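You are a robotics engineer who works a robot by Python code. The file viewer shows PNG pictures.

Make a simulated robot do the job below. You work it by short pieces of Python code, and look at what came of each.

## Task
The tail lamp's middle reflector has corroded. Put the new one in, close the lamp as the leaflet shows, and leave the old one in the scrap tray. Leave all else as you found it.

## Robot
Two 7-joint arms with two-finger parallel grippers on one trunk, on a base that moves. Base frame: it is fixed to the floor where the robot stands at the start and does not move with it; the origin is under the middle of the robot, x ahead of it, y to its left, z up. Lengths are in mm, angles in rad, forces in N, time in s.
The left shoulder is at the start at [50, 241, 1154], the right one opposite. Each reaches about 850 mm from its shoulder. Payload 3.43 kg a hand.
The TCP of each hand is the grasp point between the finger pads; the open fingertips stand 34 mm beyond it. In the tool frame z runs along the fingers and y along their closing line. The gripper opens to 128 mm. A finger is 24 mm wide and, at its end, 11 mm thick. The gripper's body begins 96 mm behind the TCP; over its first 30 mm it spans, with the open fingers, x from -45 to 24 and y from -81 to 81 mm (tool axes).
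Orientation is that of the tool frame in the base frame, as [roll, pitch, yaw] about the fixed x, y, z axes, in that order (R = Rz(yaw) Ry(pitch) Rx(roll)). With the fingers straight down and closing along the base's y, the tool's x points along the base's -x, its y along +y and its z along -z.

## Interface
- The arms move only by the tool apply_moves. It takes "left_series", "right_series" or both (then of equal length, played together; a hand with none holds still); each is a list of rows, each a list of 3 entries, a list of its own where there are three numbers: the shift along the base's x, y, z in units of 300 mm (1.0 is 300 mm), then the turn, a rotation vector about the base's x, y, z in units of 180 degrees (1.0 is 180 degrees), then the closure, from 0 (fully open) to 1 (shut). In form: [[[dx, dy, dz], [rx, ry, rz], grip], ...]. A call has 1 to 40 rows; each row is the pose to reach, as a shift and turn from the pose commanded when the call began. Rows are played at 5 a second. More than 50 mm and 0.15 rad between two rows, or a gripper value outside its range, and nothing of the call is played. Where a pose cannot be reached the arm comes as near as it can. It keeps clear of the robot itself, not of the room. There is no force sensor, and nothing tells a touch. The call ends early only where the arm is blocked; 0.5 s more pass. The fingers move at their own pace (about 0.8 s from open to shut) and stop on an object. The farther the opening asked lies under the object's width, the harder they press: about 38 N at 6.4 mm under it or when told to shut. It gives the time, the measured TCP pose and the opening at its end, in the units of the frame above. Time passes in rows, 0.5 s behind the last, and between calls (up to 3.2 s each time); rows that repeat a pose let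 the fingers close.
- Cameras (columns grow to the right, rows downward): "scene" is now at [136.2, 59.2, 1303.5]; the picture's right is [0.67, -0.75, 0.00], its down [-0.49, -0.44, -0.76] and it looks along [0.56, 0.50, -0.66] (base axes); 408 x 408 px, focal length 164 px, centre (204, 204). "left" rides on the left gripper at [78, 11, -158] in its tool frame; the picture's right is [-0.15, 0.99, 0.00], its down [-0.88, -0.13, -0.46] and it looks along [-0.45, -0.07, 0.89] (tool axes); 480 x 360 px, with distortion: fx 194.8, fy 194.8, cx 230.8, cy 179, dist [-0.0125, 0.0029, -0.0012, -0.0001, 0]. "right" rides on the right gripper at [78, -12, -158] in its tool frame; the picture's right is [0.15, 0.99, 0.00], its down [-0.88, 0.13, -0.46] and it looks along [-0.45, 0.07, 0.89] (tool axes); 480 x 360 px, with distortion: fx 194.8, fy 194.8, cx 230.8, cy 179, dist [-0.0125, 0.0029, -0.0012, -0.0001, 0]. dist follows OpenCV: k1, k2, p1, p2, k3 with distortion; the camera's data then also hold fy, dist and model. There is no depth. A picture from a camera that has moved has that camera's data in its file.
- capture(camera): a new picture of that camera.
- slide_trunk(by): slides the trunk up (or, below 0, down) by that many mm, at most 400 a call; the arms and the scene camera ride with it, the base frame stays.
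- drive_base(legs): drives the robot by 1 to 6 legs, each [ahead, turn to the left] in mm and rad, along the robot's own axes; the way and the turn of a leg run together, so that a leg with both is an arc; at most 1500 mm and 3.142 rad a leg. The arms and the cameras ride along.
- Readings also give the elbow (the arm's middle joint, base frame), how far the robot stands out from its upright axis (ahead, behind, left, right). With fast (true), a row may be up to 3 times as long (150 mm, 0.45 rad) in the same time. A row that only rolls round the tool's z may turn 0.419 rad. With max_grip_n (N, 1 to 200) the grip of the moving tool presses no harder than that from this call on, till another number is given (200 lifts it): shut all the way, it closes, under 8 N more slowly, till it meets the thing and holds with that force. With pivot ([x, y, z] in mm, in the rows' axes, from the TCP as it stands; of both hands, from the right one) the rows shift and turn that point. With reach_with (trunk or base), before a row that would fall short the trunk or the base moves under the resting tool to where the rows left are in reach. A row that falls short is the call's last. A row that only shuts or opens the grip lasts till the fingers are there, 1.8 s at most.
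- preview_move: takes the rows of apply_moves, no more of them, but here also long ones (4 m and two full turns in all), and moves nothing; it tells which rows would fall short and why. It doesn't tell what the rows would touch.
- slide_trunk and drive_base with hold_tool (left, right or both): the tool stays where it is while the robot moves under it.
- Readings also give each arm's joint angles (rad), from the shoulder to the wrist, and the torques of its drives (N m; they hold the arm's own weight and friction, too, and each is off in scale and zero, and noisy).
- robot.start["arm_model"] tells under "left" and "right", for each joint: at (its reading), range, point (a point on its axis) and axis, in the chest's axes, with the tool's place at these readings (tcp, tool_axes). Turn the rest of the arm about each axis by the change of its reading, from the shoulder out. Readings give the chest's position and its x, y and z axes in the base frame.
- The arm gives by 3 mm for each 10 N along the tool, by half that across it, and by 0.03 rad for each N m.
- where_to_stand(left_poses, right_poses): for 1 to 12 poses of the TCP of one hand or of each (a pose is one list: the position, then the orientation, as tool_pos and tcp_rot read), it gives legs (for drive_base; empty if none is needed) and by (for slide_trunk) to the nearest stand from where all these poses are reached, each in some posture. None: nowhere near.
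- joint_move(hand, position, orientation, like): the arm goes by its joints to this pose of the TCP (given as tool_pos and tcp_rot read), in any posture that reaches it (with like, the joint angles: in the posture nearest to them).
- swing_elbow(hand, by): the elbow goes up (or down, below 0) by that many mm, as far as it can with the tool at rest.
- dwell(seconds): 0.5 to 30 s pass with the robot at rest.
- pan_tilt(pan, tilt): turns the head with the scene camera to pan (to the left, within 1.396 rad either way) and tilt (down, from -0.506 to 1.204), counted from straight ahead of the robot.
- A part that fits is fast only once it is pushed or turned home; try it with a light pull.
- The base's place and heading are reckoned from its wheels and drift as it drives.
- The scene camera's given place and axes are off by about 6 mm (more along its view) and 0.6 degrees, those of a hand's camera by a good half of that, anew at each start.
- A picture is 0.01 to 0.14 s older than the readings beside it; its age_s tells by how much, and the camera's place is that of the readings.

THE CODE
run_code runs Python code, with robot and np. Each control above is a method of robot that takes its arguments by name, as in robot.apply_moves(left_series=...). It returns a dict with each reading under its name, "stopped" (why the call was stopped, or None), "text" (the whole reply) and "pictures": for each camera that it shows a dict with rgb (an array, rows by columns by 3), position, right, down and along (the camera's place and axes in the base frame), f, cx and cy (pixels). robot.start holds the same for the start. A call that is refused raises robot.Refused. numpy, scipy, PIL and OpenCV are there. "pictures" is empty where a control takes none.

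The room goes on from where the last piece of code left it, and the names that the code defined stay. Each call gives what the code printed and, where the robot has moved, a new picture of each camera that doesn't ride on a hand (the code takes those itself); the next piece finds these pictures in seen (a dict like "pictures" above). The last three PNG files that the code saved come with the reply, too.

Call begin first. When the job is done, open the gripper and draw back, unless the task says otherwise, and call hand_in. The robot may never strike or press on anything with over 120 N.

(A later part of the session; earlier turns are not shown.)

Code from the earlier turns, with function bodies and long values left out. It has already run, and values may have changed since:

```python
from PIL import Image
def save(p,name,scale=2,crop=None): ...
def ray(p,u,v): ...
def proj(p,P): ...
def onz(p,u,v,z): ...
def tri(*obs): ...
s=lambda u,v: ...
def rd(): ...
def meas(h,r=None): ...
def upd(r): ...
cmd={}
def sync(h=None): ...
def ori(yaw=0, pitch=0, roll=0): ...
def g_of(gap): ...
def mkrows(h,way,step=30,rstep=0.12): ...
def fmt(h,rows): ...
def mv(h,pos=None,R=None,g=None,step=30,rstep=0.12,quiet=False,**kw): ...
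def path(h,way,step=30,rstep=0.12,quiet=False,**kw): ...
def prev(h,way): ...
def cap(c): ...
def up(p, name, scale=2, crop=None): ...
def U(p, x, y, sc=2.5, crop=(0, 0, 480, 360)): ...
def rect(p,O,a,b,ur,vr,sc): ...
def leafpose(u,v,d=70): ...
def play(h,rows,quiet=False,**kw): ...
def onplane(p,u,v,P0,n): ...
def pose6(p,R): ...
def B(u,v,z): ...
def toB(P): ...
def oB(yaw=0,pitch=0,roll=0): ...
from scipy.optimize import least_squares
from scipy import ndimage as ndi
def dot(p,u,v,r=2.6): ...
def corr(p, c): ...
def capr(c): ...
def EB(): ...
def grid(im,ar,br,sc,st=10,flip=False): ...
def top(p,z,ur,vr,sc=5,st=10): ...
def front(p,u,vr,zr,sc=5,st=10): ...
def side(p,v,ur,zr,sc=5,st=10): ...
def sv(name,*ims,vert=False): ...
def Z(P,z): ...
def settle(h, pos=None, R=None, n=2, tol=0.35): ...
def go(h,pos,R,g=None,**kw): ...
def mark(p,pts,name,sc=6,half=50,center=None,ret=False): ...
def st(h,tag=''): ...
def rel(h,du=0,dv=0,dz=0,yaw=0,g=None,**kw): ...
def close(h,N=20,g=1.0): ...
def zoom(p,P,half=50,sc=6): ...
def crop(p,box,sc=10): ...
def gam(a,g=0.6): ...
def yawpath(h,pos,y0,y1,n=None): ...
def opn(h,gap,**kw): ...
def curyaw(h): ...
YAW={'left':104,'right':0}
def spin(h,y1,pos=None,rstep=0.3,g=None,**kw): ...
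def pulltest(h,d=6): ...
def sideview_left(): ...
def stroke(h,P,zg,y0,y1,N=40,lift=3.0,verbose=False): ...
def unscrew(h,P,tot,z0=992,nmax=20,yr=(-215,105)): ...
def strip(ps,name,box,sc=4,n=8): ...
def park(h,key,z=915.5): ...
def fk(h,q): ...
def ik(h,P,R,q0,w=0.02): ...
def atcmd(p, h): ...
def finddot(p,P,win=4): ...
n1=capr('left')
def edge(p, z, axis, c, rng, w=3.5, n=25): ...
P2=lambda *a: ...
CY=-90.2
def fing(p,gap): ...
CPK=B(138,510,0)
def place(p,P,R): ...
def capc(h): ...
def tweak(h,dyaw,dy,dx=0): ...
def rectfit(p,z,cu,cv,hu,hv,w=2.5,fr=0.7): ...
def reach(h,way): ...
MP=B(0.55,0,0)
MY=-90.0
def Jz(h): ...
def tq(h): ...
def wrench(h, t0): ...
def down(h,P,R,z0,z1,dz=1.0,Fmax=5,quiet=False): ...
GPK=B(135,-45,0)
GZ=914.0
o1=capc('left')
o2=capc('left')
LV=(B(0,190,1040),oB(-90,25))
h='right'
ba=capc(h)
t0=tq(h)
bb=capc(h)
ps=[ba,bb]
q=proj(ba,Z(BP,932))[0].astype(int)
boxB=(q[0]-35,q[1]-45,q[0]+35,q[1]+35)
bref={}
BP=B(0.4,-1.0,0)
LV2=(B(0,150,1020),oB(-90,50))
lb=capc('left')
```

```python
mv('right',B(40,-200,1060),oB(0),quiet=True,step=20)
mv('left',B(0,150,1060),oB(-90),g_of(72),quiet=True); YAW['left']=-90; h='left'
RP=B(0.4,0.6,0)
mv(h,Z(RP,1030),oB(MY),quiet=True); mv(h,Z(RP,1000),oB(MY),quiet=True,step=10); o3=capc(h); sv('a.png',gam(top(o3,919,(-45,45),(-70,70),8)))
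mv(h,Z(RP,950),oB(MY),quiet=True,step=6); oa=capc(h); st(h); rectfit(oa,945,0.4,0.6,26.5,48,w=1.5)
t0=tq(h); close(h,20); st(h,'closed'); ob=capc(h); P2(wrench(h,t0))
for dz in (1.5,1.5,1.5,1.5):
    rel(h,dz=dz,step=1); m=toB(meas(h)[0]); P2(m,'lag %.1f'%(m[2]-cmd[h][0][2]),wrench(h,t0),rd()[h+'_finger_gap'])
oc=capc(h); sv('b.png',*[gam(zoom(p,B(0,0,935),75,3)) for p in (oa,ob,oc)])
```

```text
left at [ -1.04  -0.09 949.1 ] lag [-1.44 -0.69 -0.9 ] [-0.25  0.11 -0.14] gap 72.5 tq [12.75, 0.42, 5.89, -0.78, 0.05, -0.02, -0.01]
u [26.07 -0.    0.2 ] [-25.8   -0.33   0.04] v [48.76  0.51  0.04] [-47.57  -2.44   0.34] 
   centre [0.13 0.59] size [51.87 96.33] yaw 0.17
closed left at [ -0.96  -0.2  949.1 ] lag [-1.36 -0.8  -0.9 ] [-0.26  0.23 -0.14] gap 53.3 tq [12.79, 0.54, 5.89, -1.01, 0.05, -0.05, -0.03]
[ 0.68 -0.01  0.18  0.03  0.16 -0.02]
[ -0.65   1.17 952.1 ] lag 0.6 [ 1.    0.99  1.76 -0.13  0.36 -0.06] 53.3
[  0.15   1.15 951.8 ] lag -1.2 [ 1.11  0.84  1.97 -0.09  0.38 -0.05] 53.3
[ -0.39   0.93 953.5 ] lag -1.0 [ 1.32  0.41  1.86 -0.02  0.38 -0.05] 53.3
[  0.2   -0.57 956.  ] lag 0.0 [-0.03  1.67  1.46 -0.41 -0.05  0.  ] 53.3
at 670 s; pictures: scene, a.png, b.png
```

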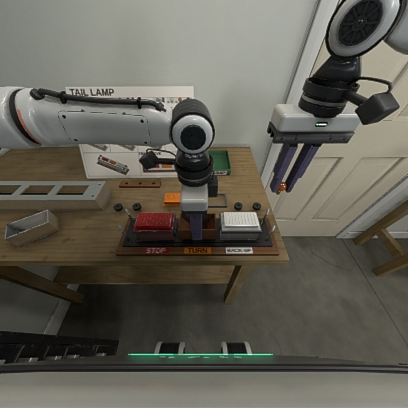

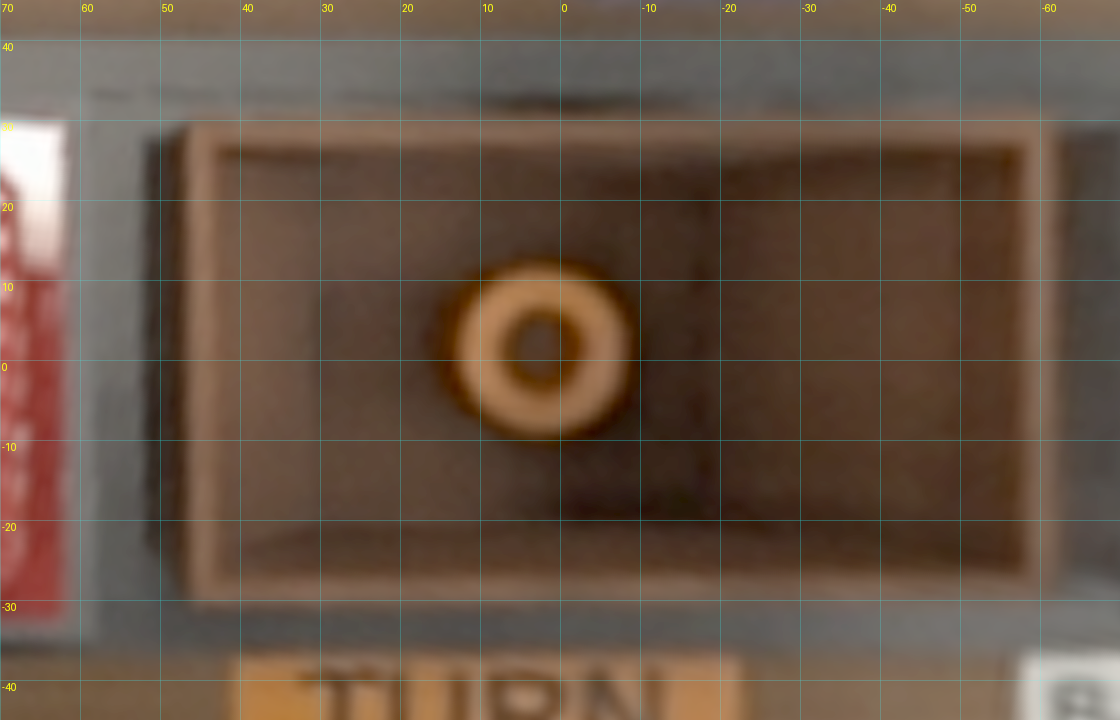

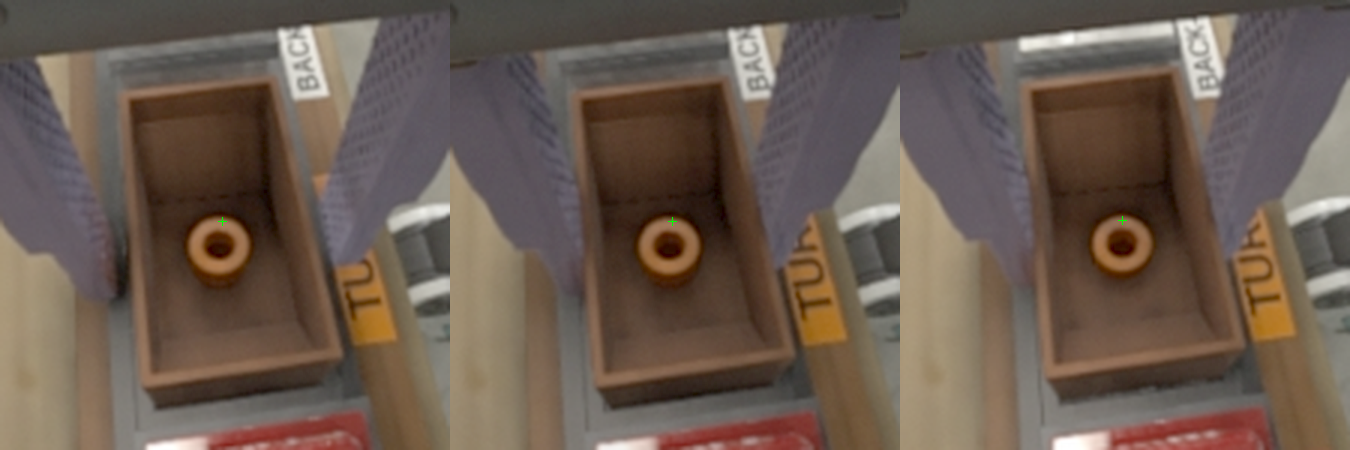

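```python
oref={}
for z in (960,964,968,972,980,1000,1030):
    mv(h,Z(RP,z),oB(MY),quiet=True,step=2 if z<980 else 5); oref[z]=capc(h); P2(z,toB(meas(h)[0]),wrench(h,t0)[:3],rd()[h+'_finger_gap'])
q=proj(oa,Z(RP,915))[0].astype(int); boxO=(q[0]-35,q[1]-40,q[0]+35,q[1]+35)
strip([ob]+[oref[z] for z in (960,964,968,972,980,1000,1030)],'a.png',boxO,5,4)
OPK=B(-10,310,0)
mv(h,Z(RP,1040),oB(MY),quiet=True); mv(h,Z(OPK,1040),oB(MY),quiet=True,step=20); mv(h,Z(OPK,945),oB(MY),quiet=True,step=15)
print(down(h,OPK,oB(MY),934,925,1.0,4)); up(capr(h),'b.png',2)
```

```text
960 [  0.17  -0.06 959.8 ] [0.73 1.6  1.68] 53.3
964 [  0.54   0.39 964.2 ] [0.42 0.91 1.53] 53.3
968 [ -1.16   1.85 967.6 ] [0.38 1.43 1.82] 53.3
972 [ -0.46   1.14 972.1 ] [ 2.07 -1.26  1.67] 53.3
980 [  0.44   0.4  980.6 ] [ 2.6  -1.18  1.01] 53.3
1000 [  -0.68   -0.34 1000.1 ] [ 1.39 -0.59  2.01] 53.3
1030 [   1.55    1.05 1029.9 ] [2.45 1.15 1.59] 53.3
z 933.0 [-10.06 310.56 932.9 ] lag -0.1 F [ 1.6 -0.   0.1] M [-0.01  0.39 -0.01]
z 932.0 [ -9.03 310.01 933.1 ] lag 1.1 F [ 1.9 -0.5  0.1] M [ 0.12  0.49 -0.02]
z 931.0 [-11.37 310.56 930.5 ] lag -0.5 F [-0.5  0.8 -0. ] M [-0.21 -0.07 -0.  ]
z 930.0 [ -8.52 310.74 929.3 ] lag -0.7 F [ 1.5 -0.2  0.1] M [ 0.03  0.36 -0.02]
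z 929.0 [ -8.42 310.72 929.1 ] lag 0.1 F [ 0.4  0.6 -2.3] M [-0.35  0.14 -0.03]
z 928.0 [ -8.42 310.72 929.  ] lag 1.0 F [ 1.9 -0.4 -3. ] M [-0.07  0.51 -0.05]
z 927.0 [ -8.42 310.72 928.9 ] lag 1.9 F [ 1.5 -0.6 -5.6] M [-0.14  0.34 -0.04]
(927.0, True)
at 686 s; pictures: scene, a.png, b.png
```

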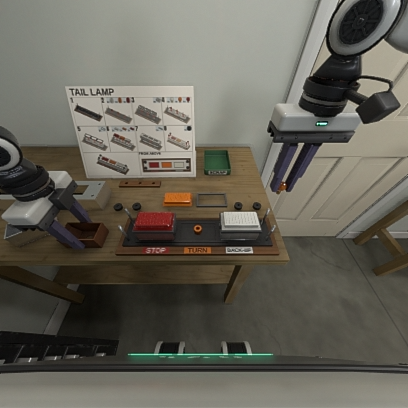

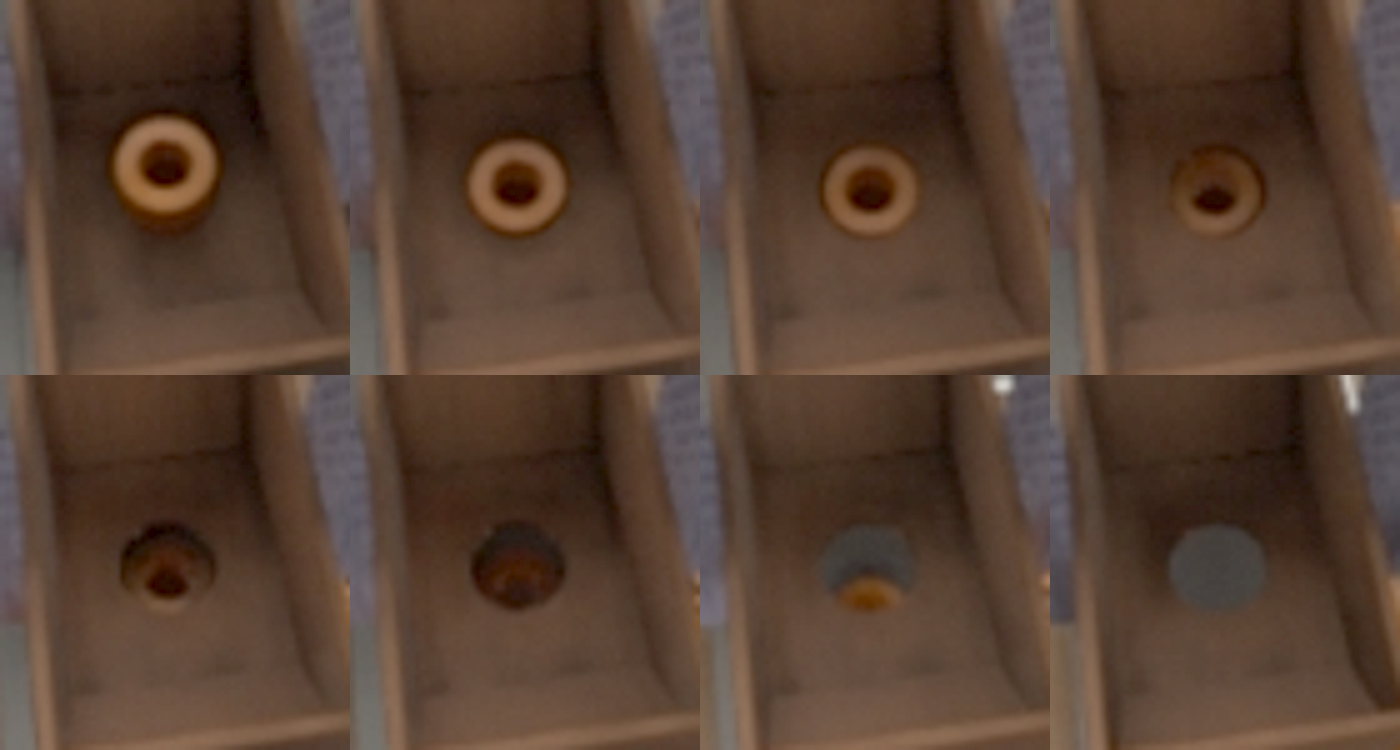

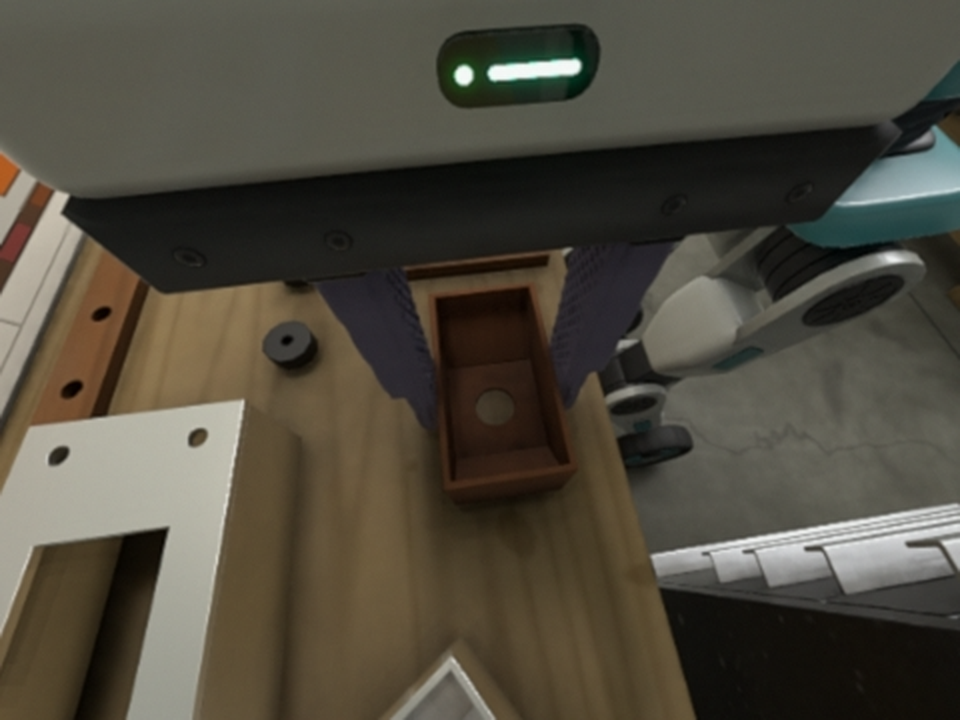

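```python
mv(h,Z(OPK,928.8),oB(MY),quiet=True); opn(h,74); mv(h,Z(OPK,1010),oB(MY),quiet=True,step=15)
NP=B(14,463,0); NY=-56.7
mv(h,Z(NP,1010),oB(NY),quiet=True); YAW[h]=NY; mv(h,Z(NP,975),oB(NY),quiet=True,step=10); n5=capc(h)
def virt(p,P=None,R=None):
    # the picture as if the tool stood at P,R (default: over the lamp's middle at the same height)
    return place(p,Z(B(0,0,0),p['tp'][2]) if P is None else P,oB(-90) if R is None else R)
v5=virt(n5); sv('a.png',top(v5,924.3,(-45,45),(-70,70),8)); rectfit(v5,924.3,0,0,26.3,48,w=2.5);rectfit(v5,924.3,0,0,23.8,45.5,w=1.5)
```

```text
u [26.12 -1.04  1.  ] [-26.81   0.91   1.05] v [48.81  4.17  0.69] [-48.37   0.26   0.54] 
   centre [-0.35  0.22] size [52.94 97.18] yaw 0.06
u [24.25 -0.25  0.35] [-23.94   0.5    0.66] v [45.52  1.61  0.43] [-45.73  -0.77   0.46] 
   centre [ 0.15 -0.1 ] size [48.2  91.25] yaw -0.13
at 692 s; pictures: scene, a.png
```

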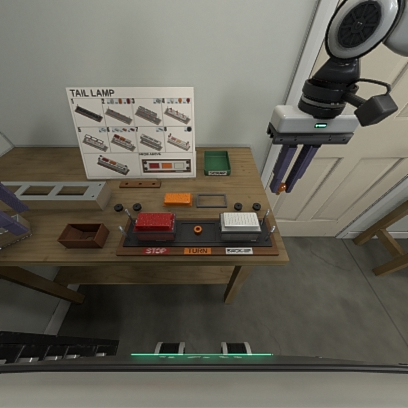

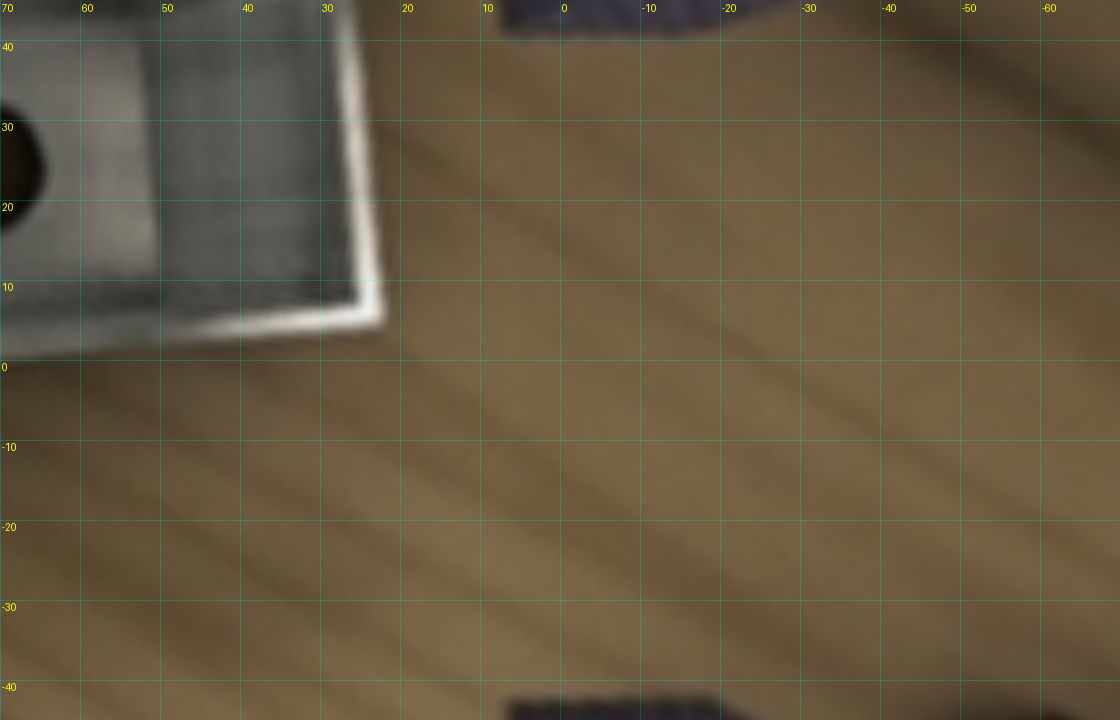

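```python
st(h); print(rd()['text']); print(toB(cmd[h][0]), toB(n5['mp']), toB(n5['raw']['position']), toB(n5['position']))
n6=capr(h); up(n6,'a.png',2)
sv('b.png',top(n6,924,(-100,150),(380,660),3,20),top(n1,924,(-100,150),(380,660),3,20))
```

```text
left at [ 14.15 463.57 974.7 ] lag [ 0.15  0.57 -0.3 ] [ 0.15  0.01 -0.26] gap 74.3 tq [7.79, -2.25, 5.98, -0.35, 0.06, -0.03, -0.06]
clock: 691.5
left_tool_pos: [442.9, 798.1, 974.7]
left_tcp_rot: [3.14, -0.002, 2.294]
left_finger_gap: 74.3
left_joint angles: [1.754, 1.417, -1.63, 1.71, 1.613, -1.688, -0.691]
left_joint torques: [7.79, -2.25, 5.98, -0.35, 0.06, -0.03, -0.06]
left_elbow: [146.1, 824.7, 1172.6]
right_tool_pos: [567.8, 145.8, 1059.8]
right_tcp_rot: [3.139, -0.002, -2.992]
right_finger_gap: 22.2
right_joint angles: [2.204, 0.689, -1.977, 1.777, 2.046, -1.501, 0.958]
right_joint torques: [10.79, -1.93, 7.24, -2.81, 0.03, -0.01, -0.02]
right_elbow: [416.0, -116.5, 1307.4]
left joints allow a turn about the tool's z of: [2.269, -3.665]
trunk travel left (down, up): [-335.0, 66.0]
robot x, y, heading: [106.0, 268.0, 0.141]
stands out: [488.0, 280.0, 600.0, 494.0]
chest position: [106.0, 269.2, 1164.9]
chest axes: [[0.9906, 0.1366, 0.0], [-0.1366, 0.9906, 0.0], [0.0, 0.0, 1.0]]
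head pan, tilt: [0.002, 0.848]
[ 14. 463. 975.] [ 14.2 463.6 974.7] [ -19.4  535.9 1133.4] [ -19.3  532.7 1129.1]
at 692 s; pictures: a.png, b.png
```

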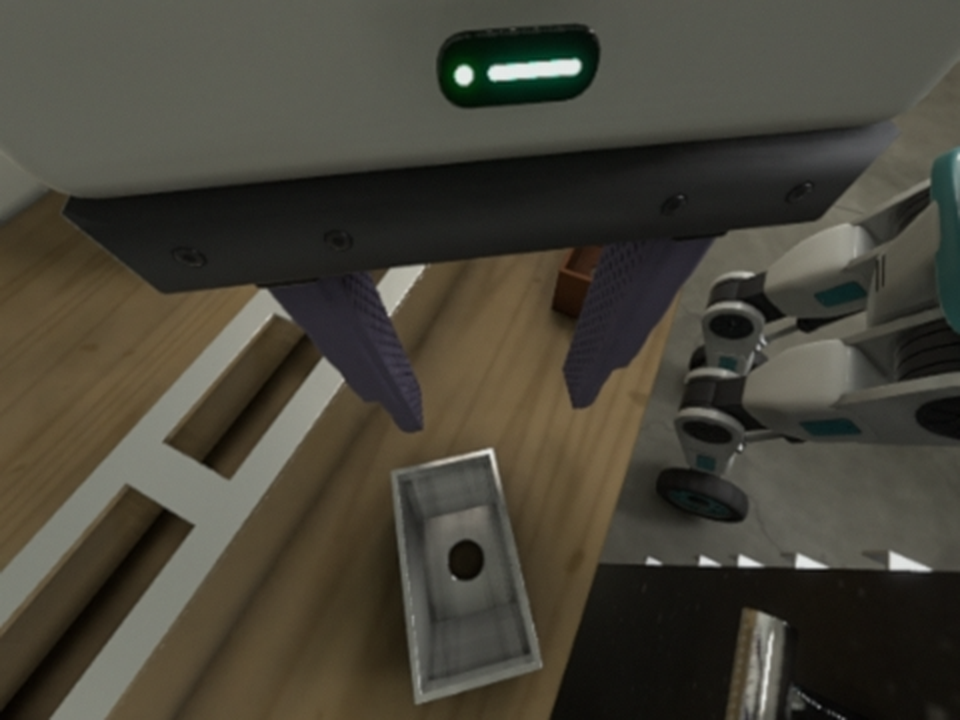

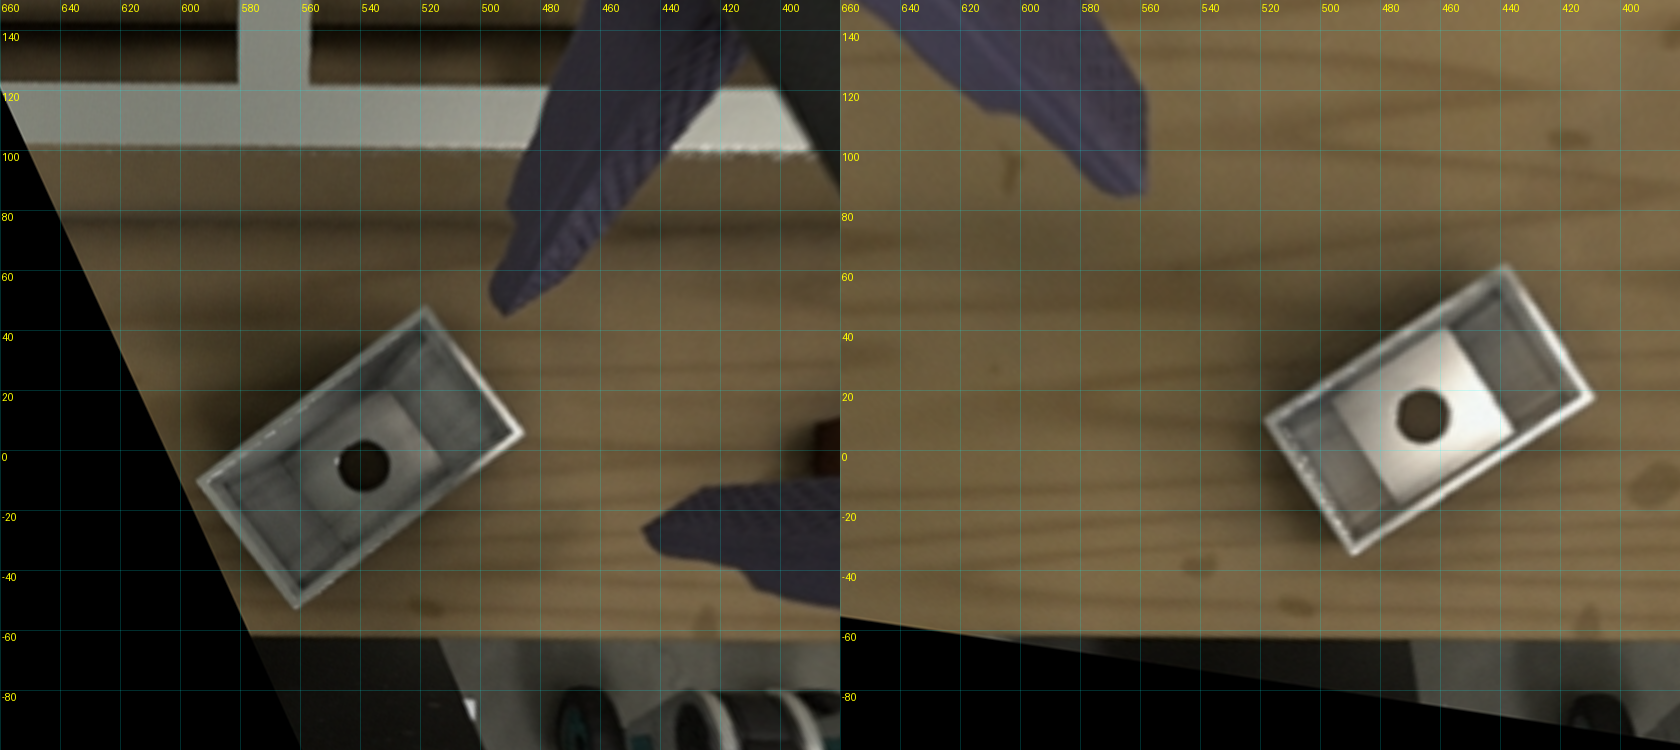

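```python
pp=place(n5,Z(OPK,928),oB(MY)); print('corner in the picture at 686 s',toB(onz(*U(pp,453,650,2),924)))
print('corner at 548 s', toB(onz(*U(place(n5,Z(CPK,960),oB(CY)),786,324,2),924)),toB(onz(*U(place(n5,Z(CPK,960),oB(CY)),738,382,2),924)))
S5=cap('scene'); print(proj(S5,[B(18,409,924),B(62,438,924),B(10,519,924),B(-35,489,924)]))
print(proj(S5,[B(6,486,924),B(48,518,924),B(-10,595,924),B(-53,561,924)]))
sv('a.png',np.array(Image.fromarray(S5['rgb']).crop((0,170,130,280)).resize((1040,880),Image.LANCZOS)))
```

```text
corner in the picture at 686 s [ 18.  409.8 924. ]
corner at 548 s [-36.5 487.9 924. ] [  7.5 519.2 924. ]
[[ 51.3 224. ]
 [ 50.4 211.6]
 [  9.1 226.7]
 [  7.3 241.4]]
[[ 20.2 227.8]
 [ 19.6 215.6]
 [-25.6 233.2]
 [-27.6 248.2]]
at 692 s; pictures: a.png
```

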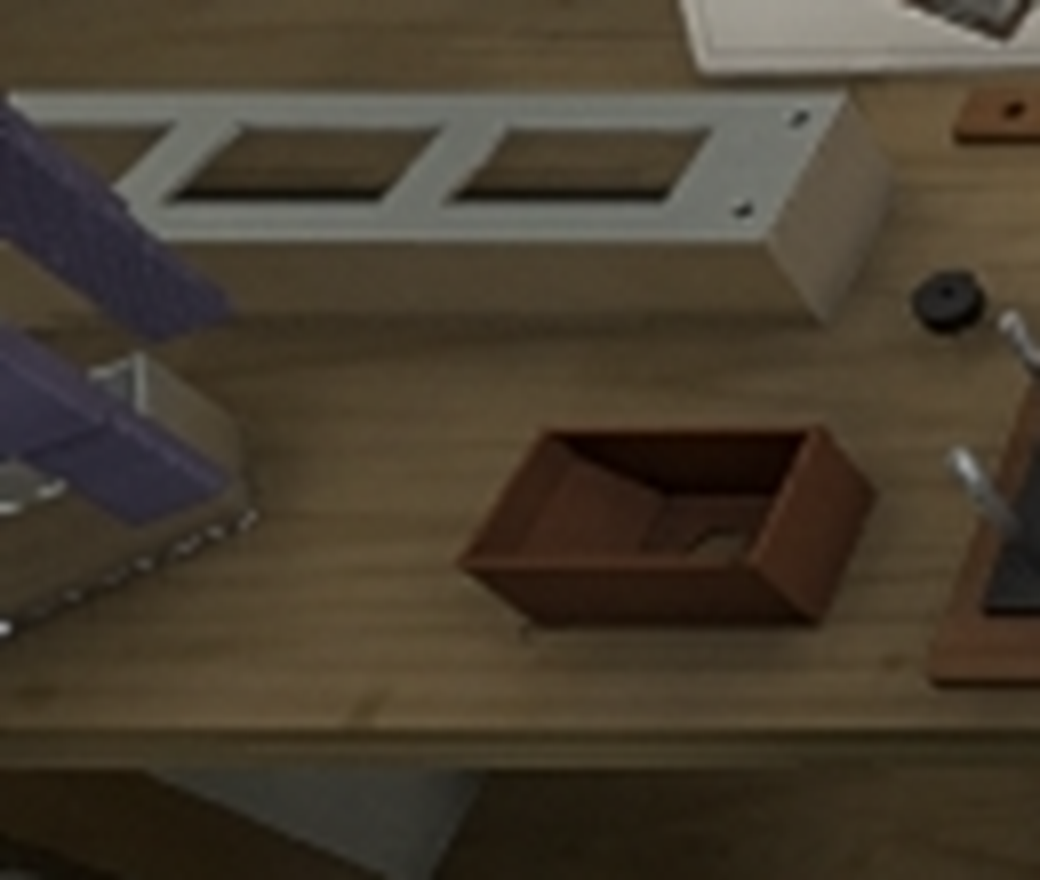

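```python
NP=B(-2.3,540,0); NY=-53.0
mv(h,Z(cmd[h][0],1000),None,quiet=True); mv(h,Z(NP,1000),oB(NY),quiet=True,step=15); YAW[h]=NY; mv(h,Z(NP,975),oB(NY),quiet=True,step=10); n5=capc(h)
v5=virt(n5); sv('a.png',top(v5,924.3,(-45,45),(-70,70),8)); rectfit(v5,924.3,0,0,26.3,48,w=2.5);rectfit(v5,924.3,0,0,23.8,45.5,w=1.5)
```

```text
u [26.7  -1.13  0.03] [-27.7   -0.7    0.07] v [47.06  1.33  0.05] [-46.65   0.91   0.07] 
   centre [-0.5   0.21] size [54.39 93.71] yaw 0.91
u [23.73 -1.    0.09] [-24.48  -0.74   0.05] v [45.94 -3.29  0.42] [-46.17   0.37   0.04] 
   centre [-0.37 -0.12] size [48.2  92.11] yaw 0.87
at 695 s; pictures: scene, a.png
```

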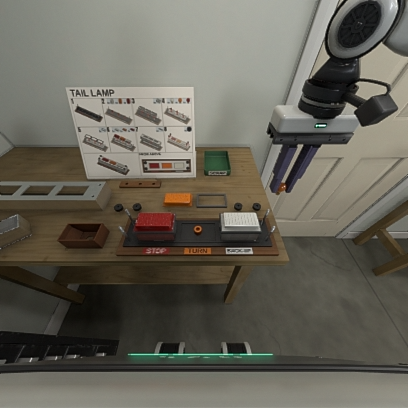

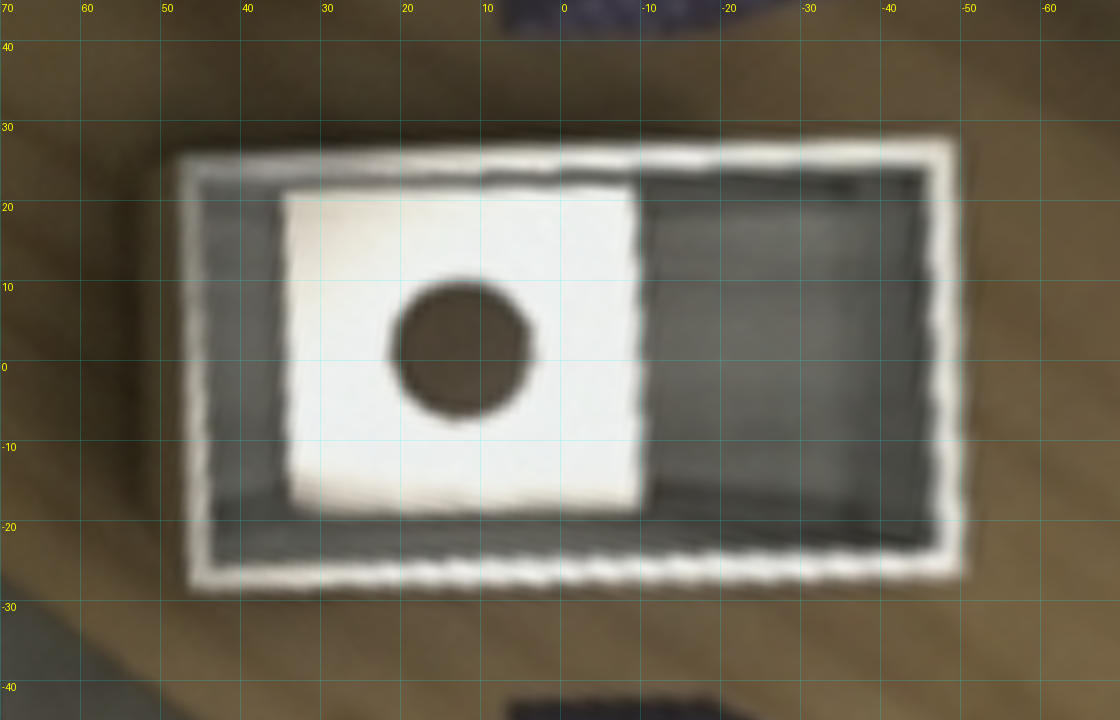

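```python
def vshift(P,yaw,du,dv):
    a=np.radians(yaw+90); return P+B(np.cos(a)*du-np.sin(a)*dv,np.sin(a)*du+np.cos(a)*dv,0)-B(0,0,0)
NP=vshift(NP,NY,-0.45,-1.2); NY+=0.9; YAW[h]=NY
mv(h,Z(NP,960),oB(NY),quiet=True,step=8); n7=capc(h); rectfit(virt(n7),924.3,0,0,27,48.7,w=1.2)
print(down(h,NP,oB(NY),950,929.3,5.0,4)); close(h,20); st(h,'closed'); nb=capc(h)
mv(h,Z(NP,940),oB(NY),quiet=True,step=3); mv(h,Z(NP,1040),oB(NY),quiet=True,step=15); nc=capc(h); st(h)
def circ(p,z,cu,cv,r,w=2.0,a0=0,a1=360,n=36,sign=0):
    im=p['rgb'].astype(np.float32); rs=np.arange(r-w,r+w+.01,0.1); pts=[]
    for a in np.radians(np.linspace(a0,a1,n,endpoint=False)):
        q=proj(p,np.array([B(cu+x*np.cos(a),cv+x*np.sin(a),z) for x in rs]))
        acc=np.stack([ndi.map_coordinates(im[...,k],[q[:,1],q[:,0]],order=1) for k in range(3)],1)
        d=ndi.gaussian_filter1d(acc,4,axis=0,order=1,mode='nearest')
        g=np.linalg.norm(d,axis=1) if sign==0 else np.clip(sign*d.sum(1),0,None)+1e-9
        i=g.argmax(); ww=np.clip(g-0.6*g[i],0,None)*(abs(rs-rs[i])<1.2); x=(ww*rs).sum()/ww.sum(); pts.append((cu+x*np.cos(a),cv+x*np.sin(a)))
    pts=np.array(pts); s_=least_squares(lambda k:np.hypot(*(pts-k[:2]).T)-k[2],[cu,cv,r],loss='soft_l1',f_scale=0.2)
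    return np.r_[s_.x,np.median(abs(s_.fun))]
vo=virt(oref[1030],B(0,0,950)); vn=virt(nc,B(0,0,950))
P2('old hole',circ(vo,904,0,0,10.8),'new hole',circ(vn,904,0,0,10.8))
sv('a.png',gam(top(vo,904,(-40,40),(-80,50),6)),gam(top(vn,904,(-40,40),(-80,50),6)))
```

```text
u [27.58 -0.28  0.05] [-26.6    0.01   0.03] v [48.77  0.51  0.07] [-48.36   0.1    0.05] 
   centre [0.49 0.21] size [54.18 97.13] yaw 0.14
z 945.0 [ -1.87 538.51 945.  ] lag 0.0 F [-1.5 -0.4  0.4] M [ 0.11 -0.35  0.02]
z 940.0 [ -2.46 539.31 940.  ] lag 0.0 F [-1.8 -0.5  0.1] M [ 0.14 -0.42  0.04]
z 935.0 [ -2.1  539.05 933.8 ] lag -1.2 F [-2.  -0.5  0.1] M [ 0.13 -0.45  0.04]
z 930.0 [ -1.65 537.97 929.1 ] lag -0.9 F [-2.4 -0.3  0.2] M [ 0.08 -0.58 -0.01]
z 929.3 [ -1.46 539.26 928.3 ] lag -1.0 F [-1.3  0.4 -0.2] M [-0.07 -0.31  0.01]
(929.3, False)
closed left at [ -3.77 537.98 930.  ] lag [-1.83 -0.79  0.7 ] [-0.05 -0.11 -0.11] gap 53.0 tq [6.87, -0.47, 5.99, 0.02, 0.07, -0.07, -0.04]
 left at [  -1.74  540.11 1041.  ] lag [0.2  1.34 1.  ] [-0.05 -0.11 -0.11] gap 53.0 tq [7.86, -2.67, 6.02, 0.0, 0.04, -0.15, -0.08]
old hole [ 0.54  1.12 10.45  0.09] new hole [ 0.1   0.12 10.67  0.08]
at 705 s; pictures: scene, a.png
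```

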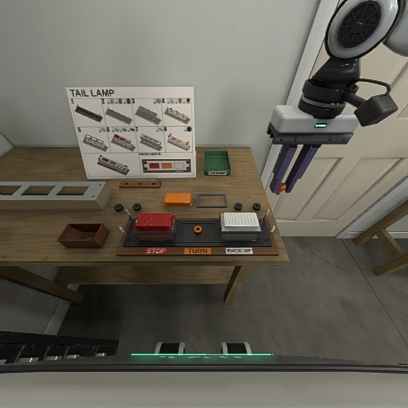

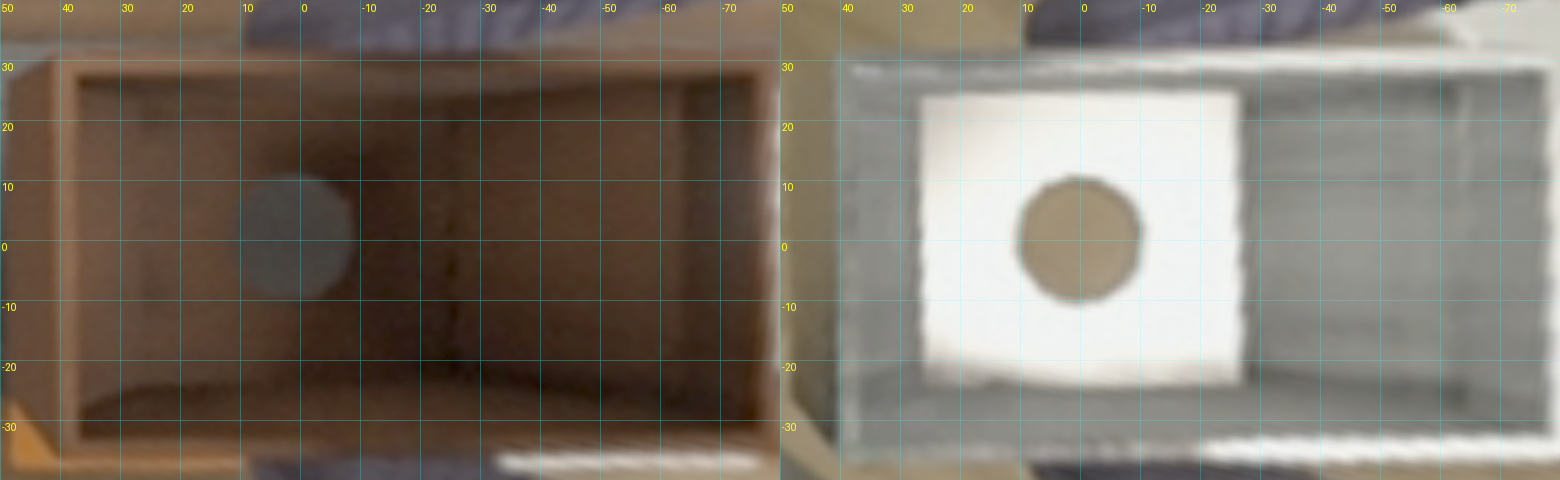

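```python
RP2=B(1.1,1.6,0)
mv(h,B(0,300,1045),oB(MY),quiet=True,step=20); YAW[h]=MY; mv(h,B(0,90,1045),oB(MY),quiet=True,step=20); nd=capc(h); up(nd,'a.png',2)
mv(h,Z(RP2,1045),oB(MY),quiet=True,step=20); mv(h,Z(RP2,1015),oB(MY),quiet=True,step=8); ne=capc(h); sv('b.png',gam(top(ne,948,(-45,45),(-100,110),6)))
P2('hole in hand',circ(virt(ne,B(0,0,950)),904,0,0,10.8),'socket before',circ(o3,917,1.5,1.7,10.5),circ(o3,917,1.5,1.7,5.3,1.5))
```

```text
hole in hand [ 0.19  0.2  10.4   0.08] socket before [ 1.15  1.61 10.06  0.08] [1.19 1.66 5.48 0.07]
at 713 s; pictures: scene, a.png, b.png
```

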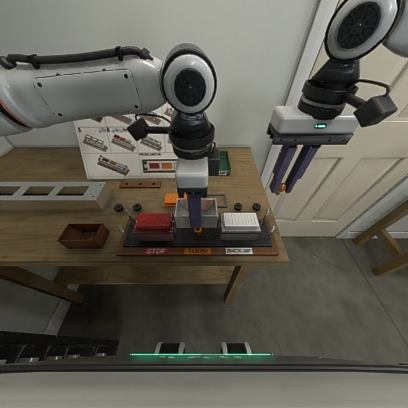

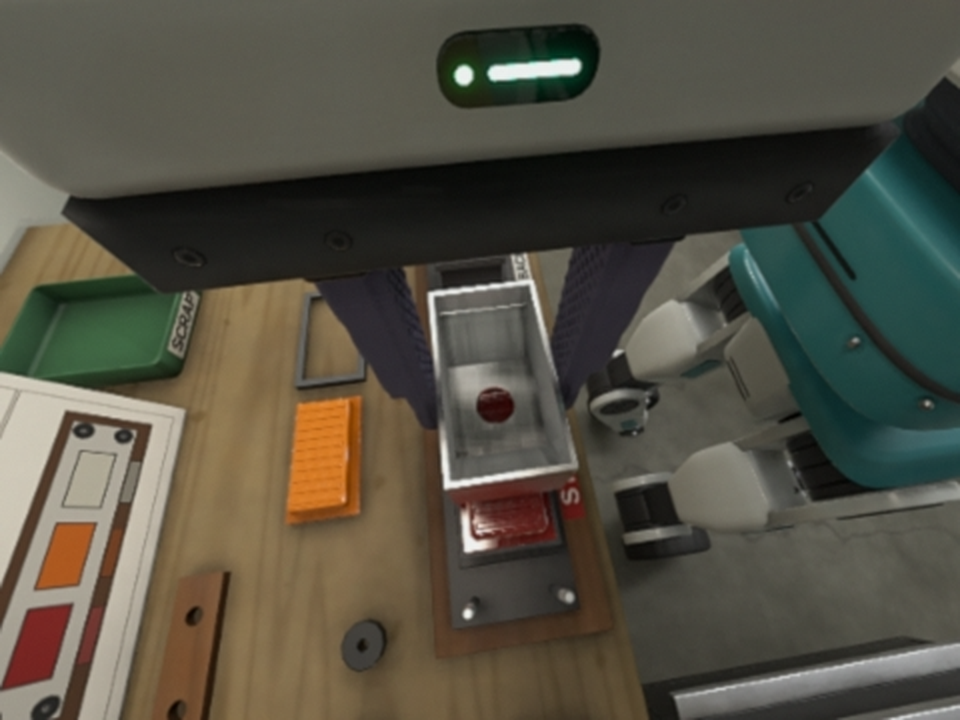

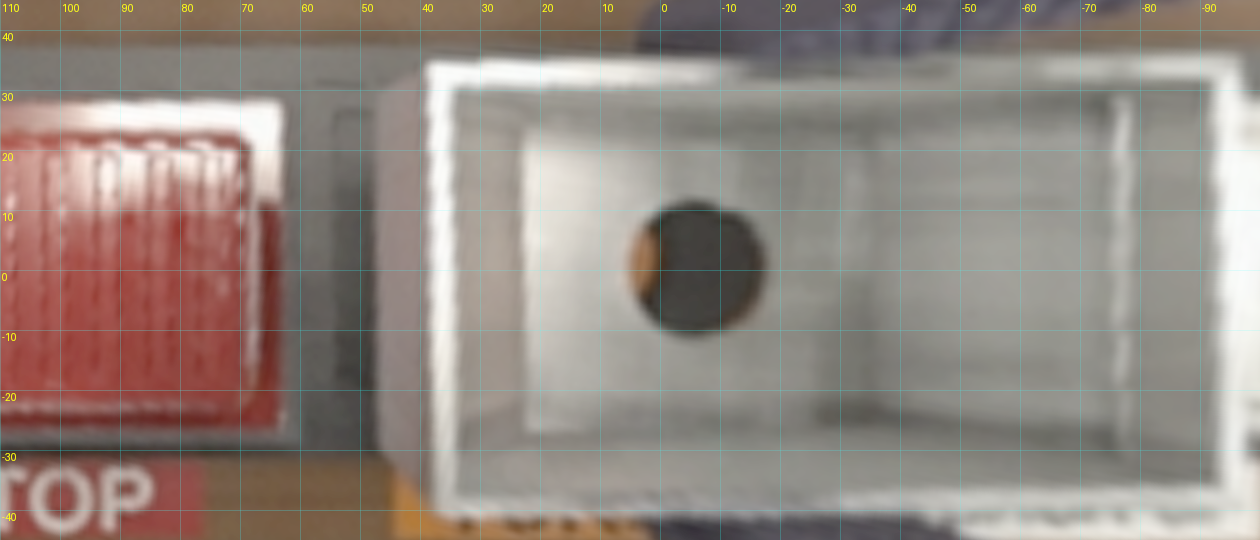

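```python
RP2=B(1.0,1.45,0)
print(down(h,RP2,oB(MY),1000,970,5.0,4)); nf=capc(h)
P2('bore',circ(nf,917,1.2,1.6,5.5,1.5),'hole',circ(nf,924,1.2,1.6,10.5,1.0))
print(down(h,RP2,oB(MY),968,961,1.0,4)); ng=capc(h)
strip([nf,ng],'a.png',boxO,8,4)
```

```text
z 995.0 [  0.36   2.54 995.2 ] lag 0.2 F [-0.2  0.4  0.5] M [-0.08 -0.02 -0.01]
z 990.0 [ -0.01   0.77 988.7 ] lag -1.3 F [-0.1 -0.4  0.4] M [ 0.11 -0.01 -0.05]
z 985.0 [  0.46   1.21 985.2 ] lag 0.2 F [-0.3  0.4  0.5] M [-0.09 -0.05 -0.03]
z 980.0 [  0.46   1.21 979.5 ] lag -0.5 F [-0.4  0.4  0.4] M [-0.08 -0.05 -0.02]
z 975.0 [  0.24   1.75 974.  ] lag -1.0 F [-0.4 -0.6  0.2] M [ 0.15 -0.09 -0.04]
z 970.0 [  0.21   1.55 970.2 ] lag 0.2 F [-0.  -1.9 -0.5] M [ 0.45 -0.01 -0.07]
(970, False)
bore [1.3  1.14 5.74 0.23] hole [ 1.2   1.7  10.44  0.04]
z 967.0 [ -0.53   1.35 967.1 ] lag 0.1 F [-0.4  1.7 -0.8] M [-0.44 -0.13  0.02]
z 966.0 [ -0.51   1.45 967.  ] lag 1.0 F [ 0.8  0.  -1. ] M [-0.06  0.12 -0.  ]
z 965.0 [  0.01   1.58 967.6 ] lag 2.6 F [ 0.4  0.4 -0.8] M [-0.11  0.15 -0.07]
z 964.0 [  0.01   1.58 967.6 ] lag 3.6 F [ 0.4  0.9 -5.9] M [-0.42 -0.03 -0.05]
(964.0, True)
at 720 s; pictures: scene, a.png
```

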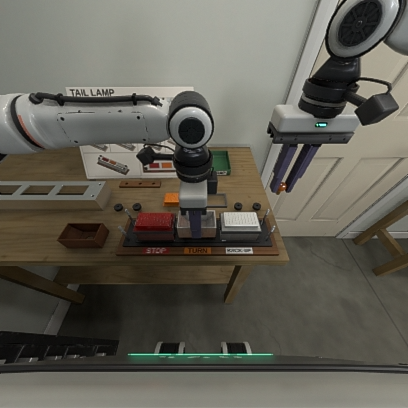

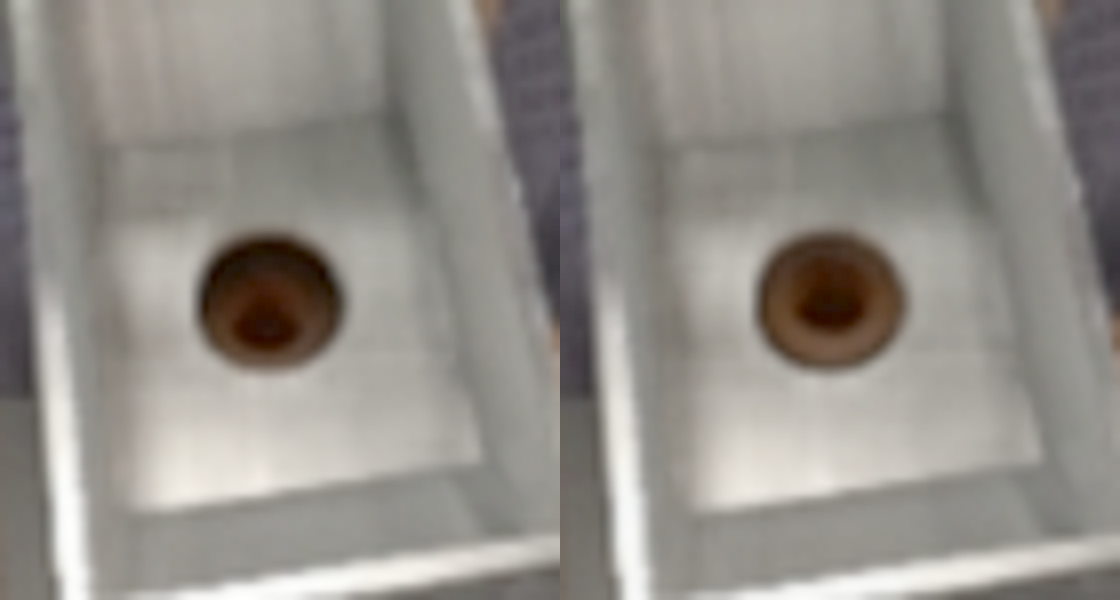

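```python
def boreoff(p,ztcp,zs=918):
    v=virt(p,B(0,0,ztcp)); a=circ(v,zs,0,0,5.5,1.6); b=circ(v,ztcp-46,0.2,0.3,10.5,1.0); return a,b,a[:2]-b[:2]
P2('new',*boreoff(ng,966.5)); P2('new 970',*boreoff(nf,970))
for z in (960,964,968): P2('old',z,*boreoff(oref[z],z-0.3))
sv('a.png',gam(top(virt(ng,B(0,0,966.5)),918,(-16,16),(-16,16),18,5)),gam(top(virt(oref[968],B(0,0,967.7)),918,(-16,16),(-16,16),18,5)),gam(top(virt(oref[964],B(0,0,963.7)),918,(-16,16),(-16,16),18,5)))
```

```text
new [-0.16 -0.95  5.48  0.12] [ 0.19  0.31 10.5   0.03] [-0.35 -1.26]
new 970 [ 0.29 -0.24  5.81  0.17] [ 0.2   0.34 10.44  0.04] [ 0.08 -0.58]
old 960 [0.44 0.77 5.54 0.05] [ 0.28 -0.1  10.3   0.05] [0.16 0.87]
old 964 [-0.14  0.68  5.56  0.04] [-0.04  0.43 10.14  0.07] [-0.11  0.25]
old 968 [ 0.65 -0.18  5.43  0.12] [ 0.11  0.12 10.48  0.21] [ 0.54 -0.3 ]
at 720 s; pictures: a.png
```

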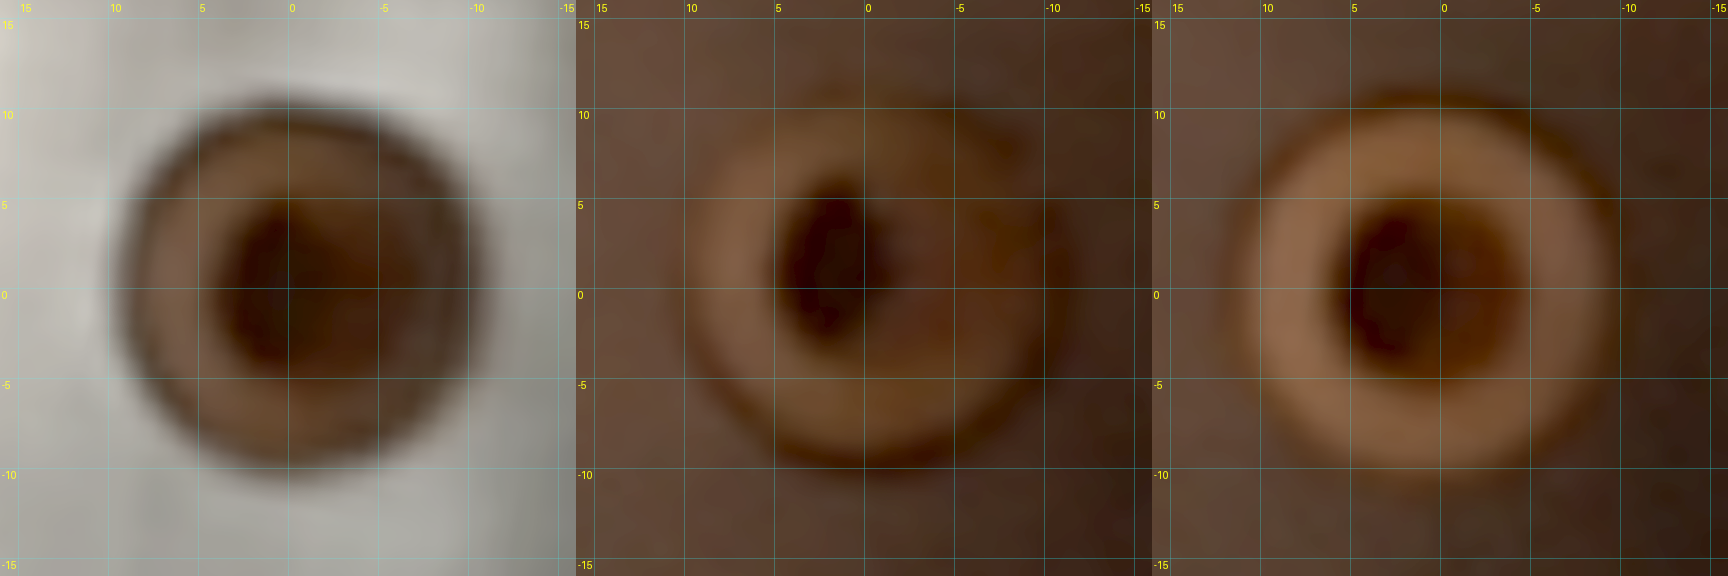

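```python
mv(h,Z(RP2,969),oB(MY),quiet=True); RP2=B(0.8,0.5,0); mv(h,Z(RP2,969),oB(MY),quiet=True)
z,c=down(h,RP2,oB(MY),968,960,1.0,5); ng=capc(h); print(z,c)
if not c:
    z,c=down(h,RP2,oB(MY),958,946,1.0,6); print(z,c); ng=capc(h)
strip([ng],'a.png',boxO,8,4)
```

```text
z 967.0 [  0.09   0.76 968.1 ] lag 1.1 F [ 0.8 -0.9  1.4] M [ 0.33  0.33 -0.06]
z 966.0 [  0.63   0.98 965.5 ] lag -0.5 F [-0.4 -0.2 -0.7] M [ 0.   -0.1   0.01]
z 965.0 [ -0.42   0.73 965.6 ] lag 0.6 F [ 0.2 -0.3 -0.4] M [ 0.04  0.03 -0.01]
z 964.0 [  0.45  -0.91 963.2 ] lag -0.8 F [-0.6  1.6 -0.4] M [-0.37 -0.14 -0.02]
z 963.0 [ -0.19   0.19 962.8 ] lag -0.2 F [-0.  -0.  -0.4] M [-0.03 -0.02 -0.  ]
z 962.0 [ -0.21   0.09 962.7 ] lag 0.7 F [ 0.1  0.3 -0.9] M [-0.11 -0.   -0.01]
z 961.0 [ -0.26   1.11 961.5 ] lag 0.5 F [-0.2  0.1 -0.5] M [-0.06 -0.06 -0.  ]
z 960.0 [  0.42   0.2  961.7 ] lag 1.7 F [-0.7  0.5 -0.4] M [-0.13 -0.18  0.01]
960 False
z 957.0 [  0.09   0.05 958.  ] lag 1.0 F [-0.4  0.7 -0.5] M [-0.16 -0.11 -0.01]
z 956.0 [  0.46  -0.21 956.7 ] lag 0.7 F [-0.1 -0.2  0.3] M [ 0.06 -0.02  0.01]
z 955.0 [  0.51   0.19 955.4 ] lag 0.4 F [-0.5  0.   0.3] M [ 0.02 -0.09 -0.01]
z 954.0 [  0.5    0.09 955.3 ] lag 1.3 F [ 0.1 -0.3 -0.3] M [ 0.07  0.01 -0.  ]
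z 953.0 [  0.44  -0.31 953.1 ] lag 0.1 F [-0.2 -0.5  0.3] M [ 0.14 -0.04 -0.  ]
z 952.0 [  0.64   0.37 953.1 ] lag 1.1 F [-0.8  1.  -1.9] M [-0.27 -0.17  0.02]
z 951.0 [  0.33   0.32 952.9 ] lag 1.9 F [-1.8  0.3 -2.6] M [-0.17 -0.07 -0.01]
z 950.0 [ -0.89   0.29 950.6 ] lag 0.6 F [-0.7  0.4  0.3] M [-0.07 -0.03  0.02]
z 949.0 [ -0.79   0.28 950.5 ] lag 1.5 F [ 0.3 -0.2 -0.3] M [ 0.04  0.14 -0.02]
z 948.0 [ -0.23   0.6  949.6 ] lag 1.6 F [ 0.4 -1.9 -0.2] M [0.62 0.19 0.02]
z 947.0 [ -0.23   0.6  949.6 ] lag 2.6 F [ 1.4 -1.8 -2.8] M [ 0.4   0.36 -0.07]
z 946.0 [ -0.16   0.39 949.6 ] lag 3.6 F [ 0.1 -2.7 -4.9] M [ 0.19 -0.03  0.01]
946 False
at 732 s; pictures: scene, a.png
```

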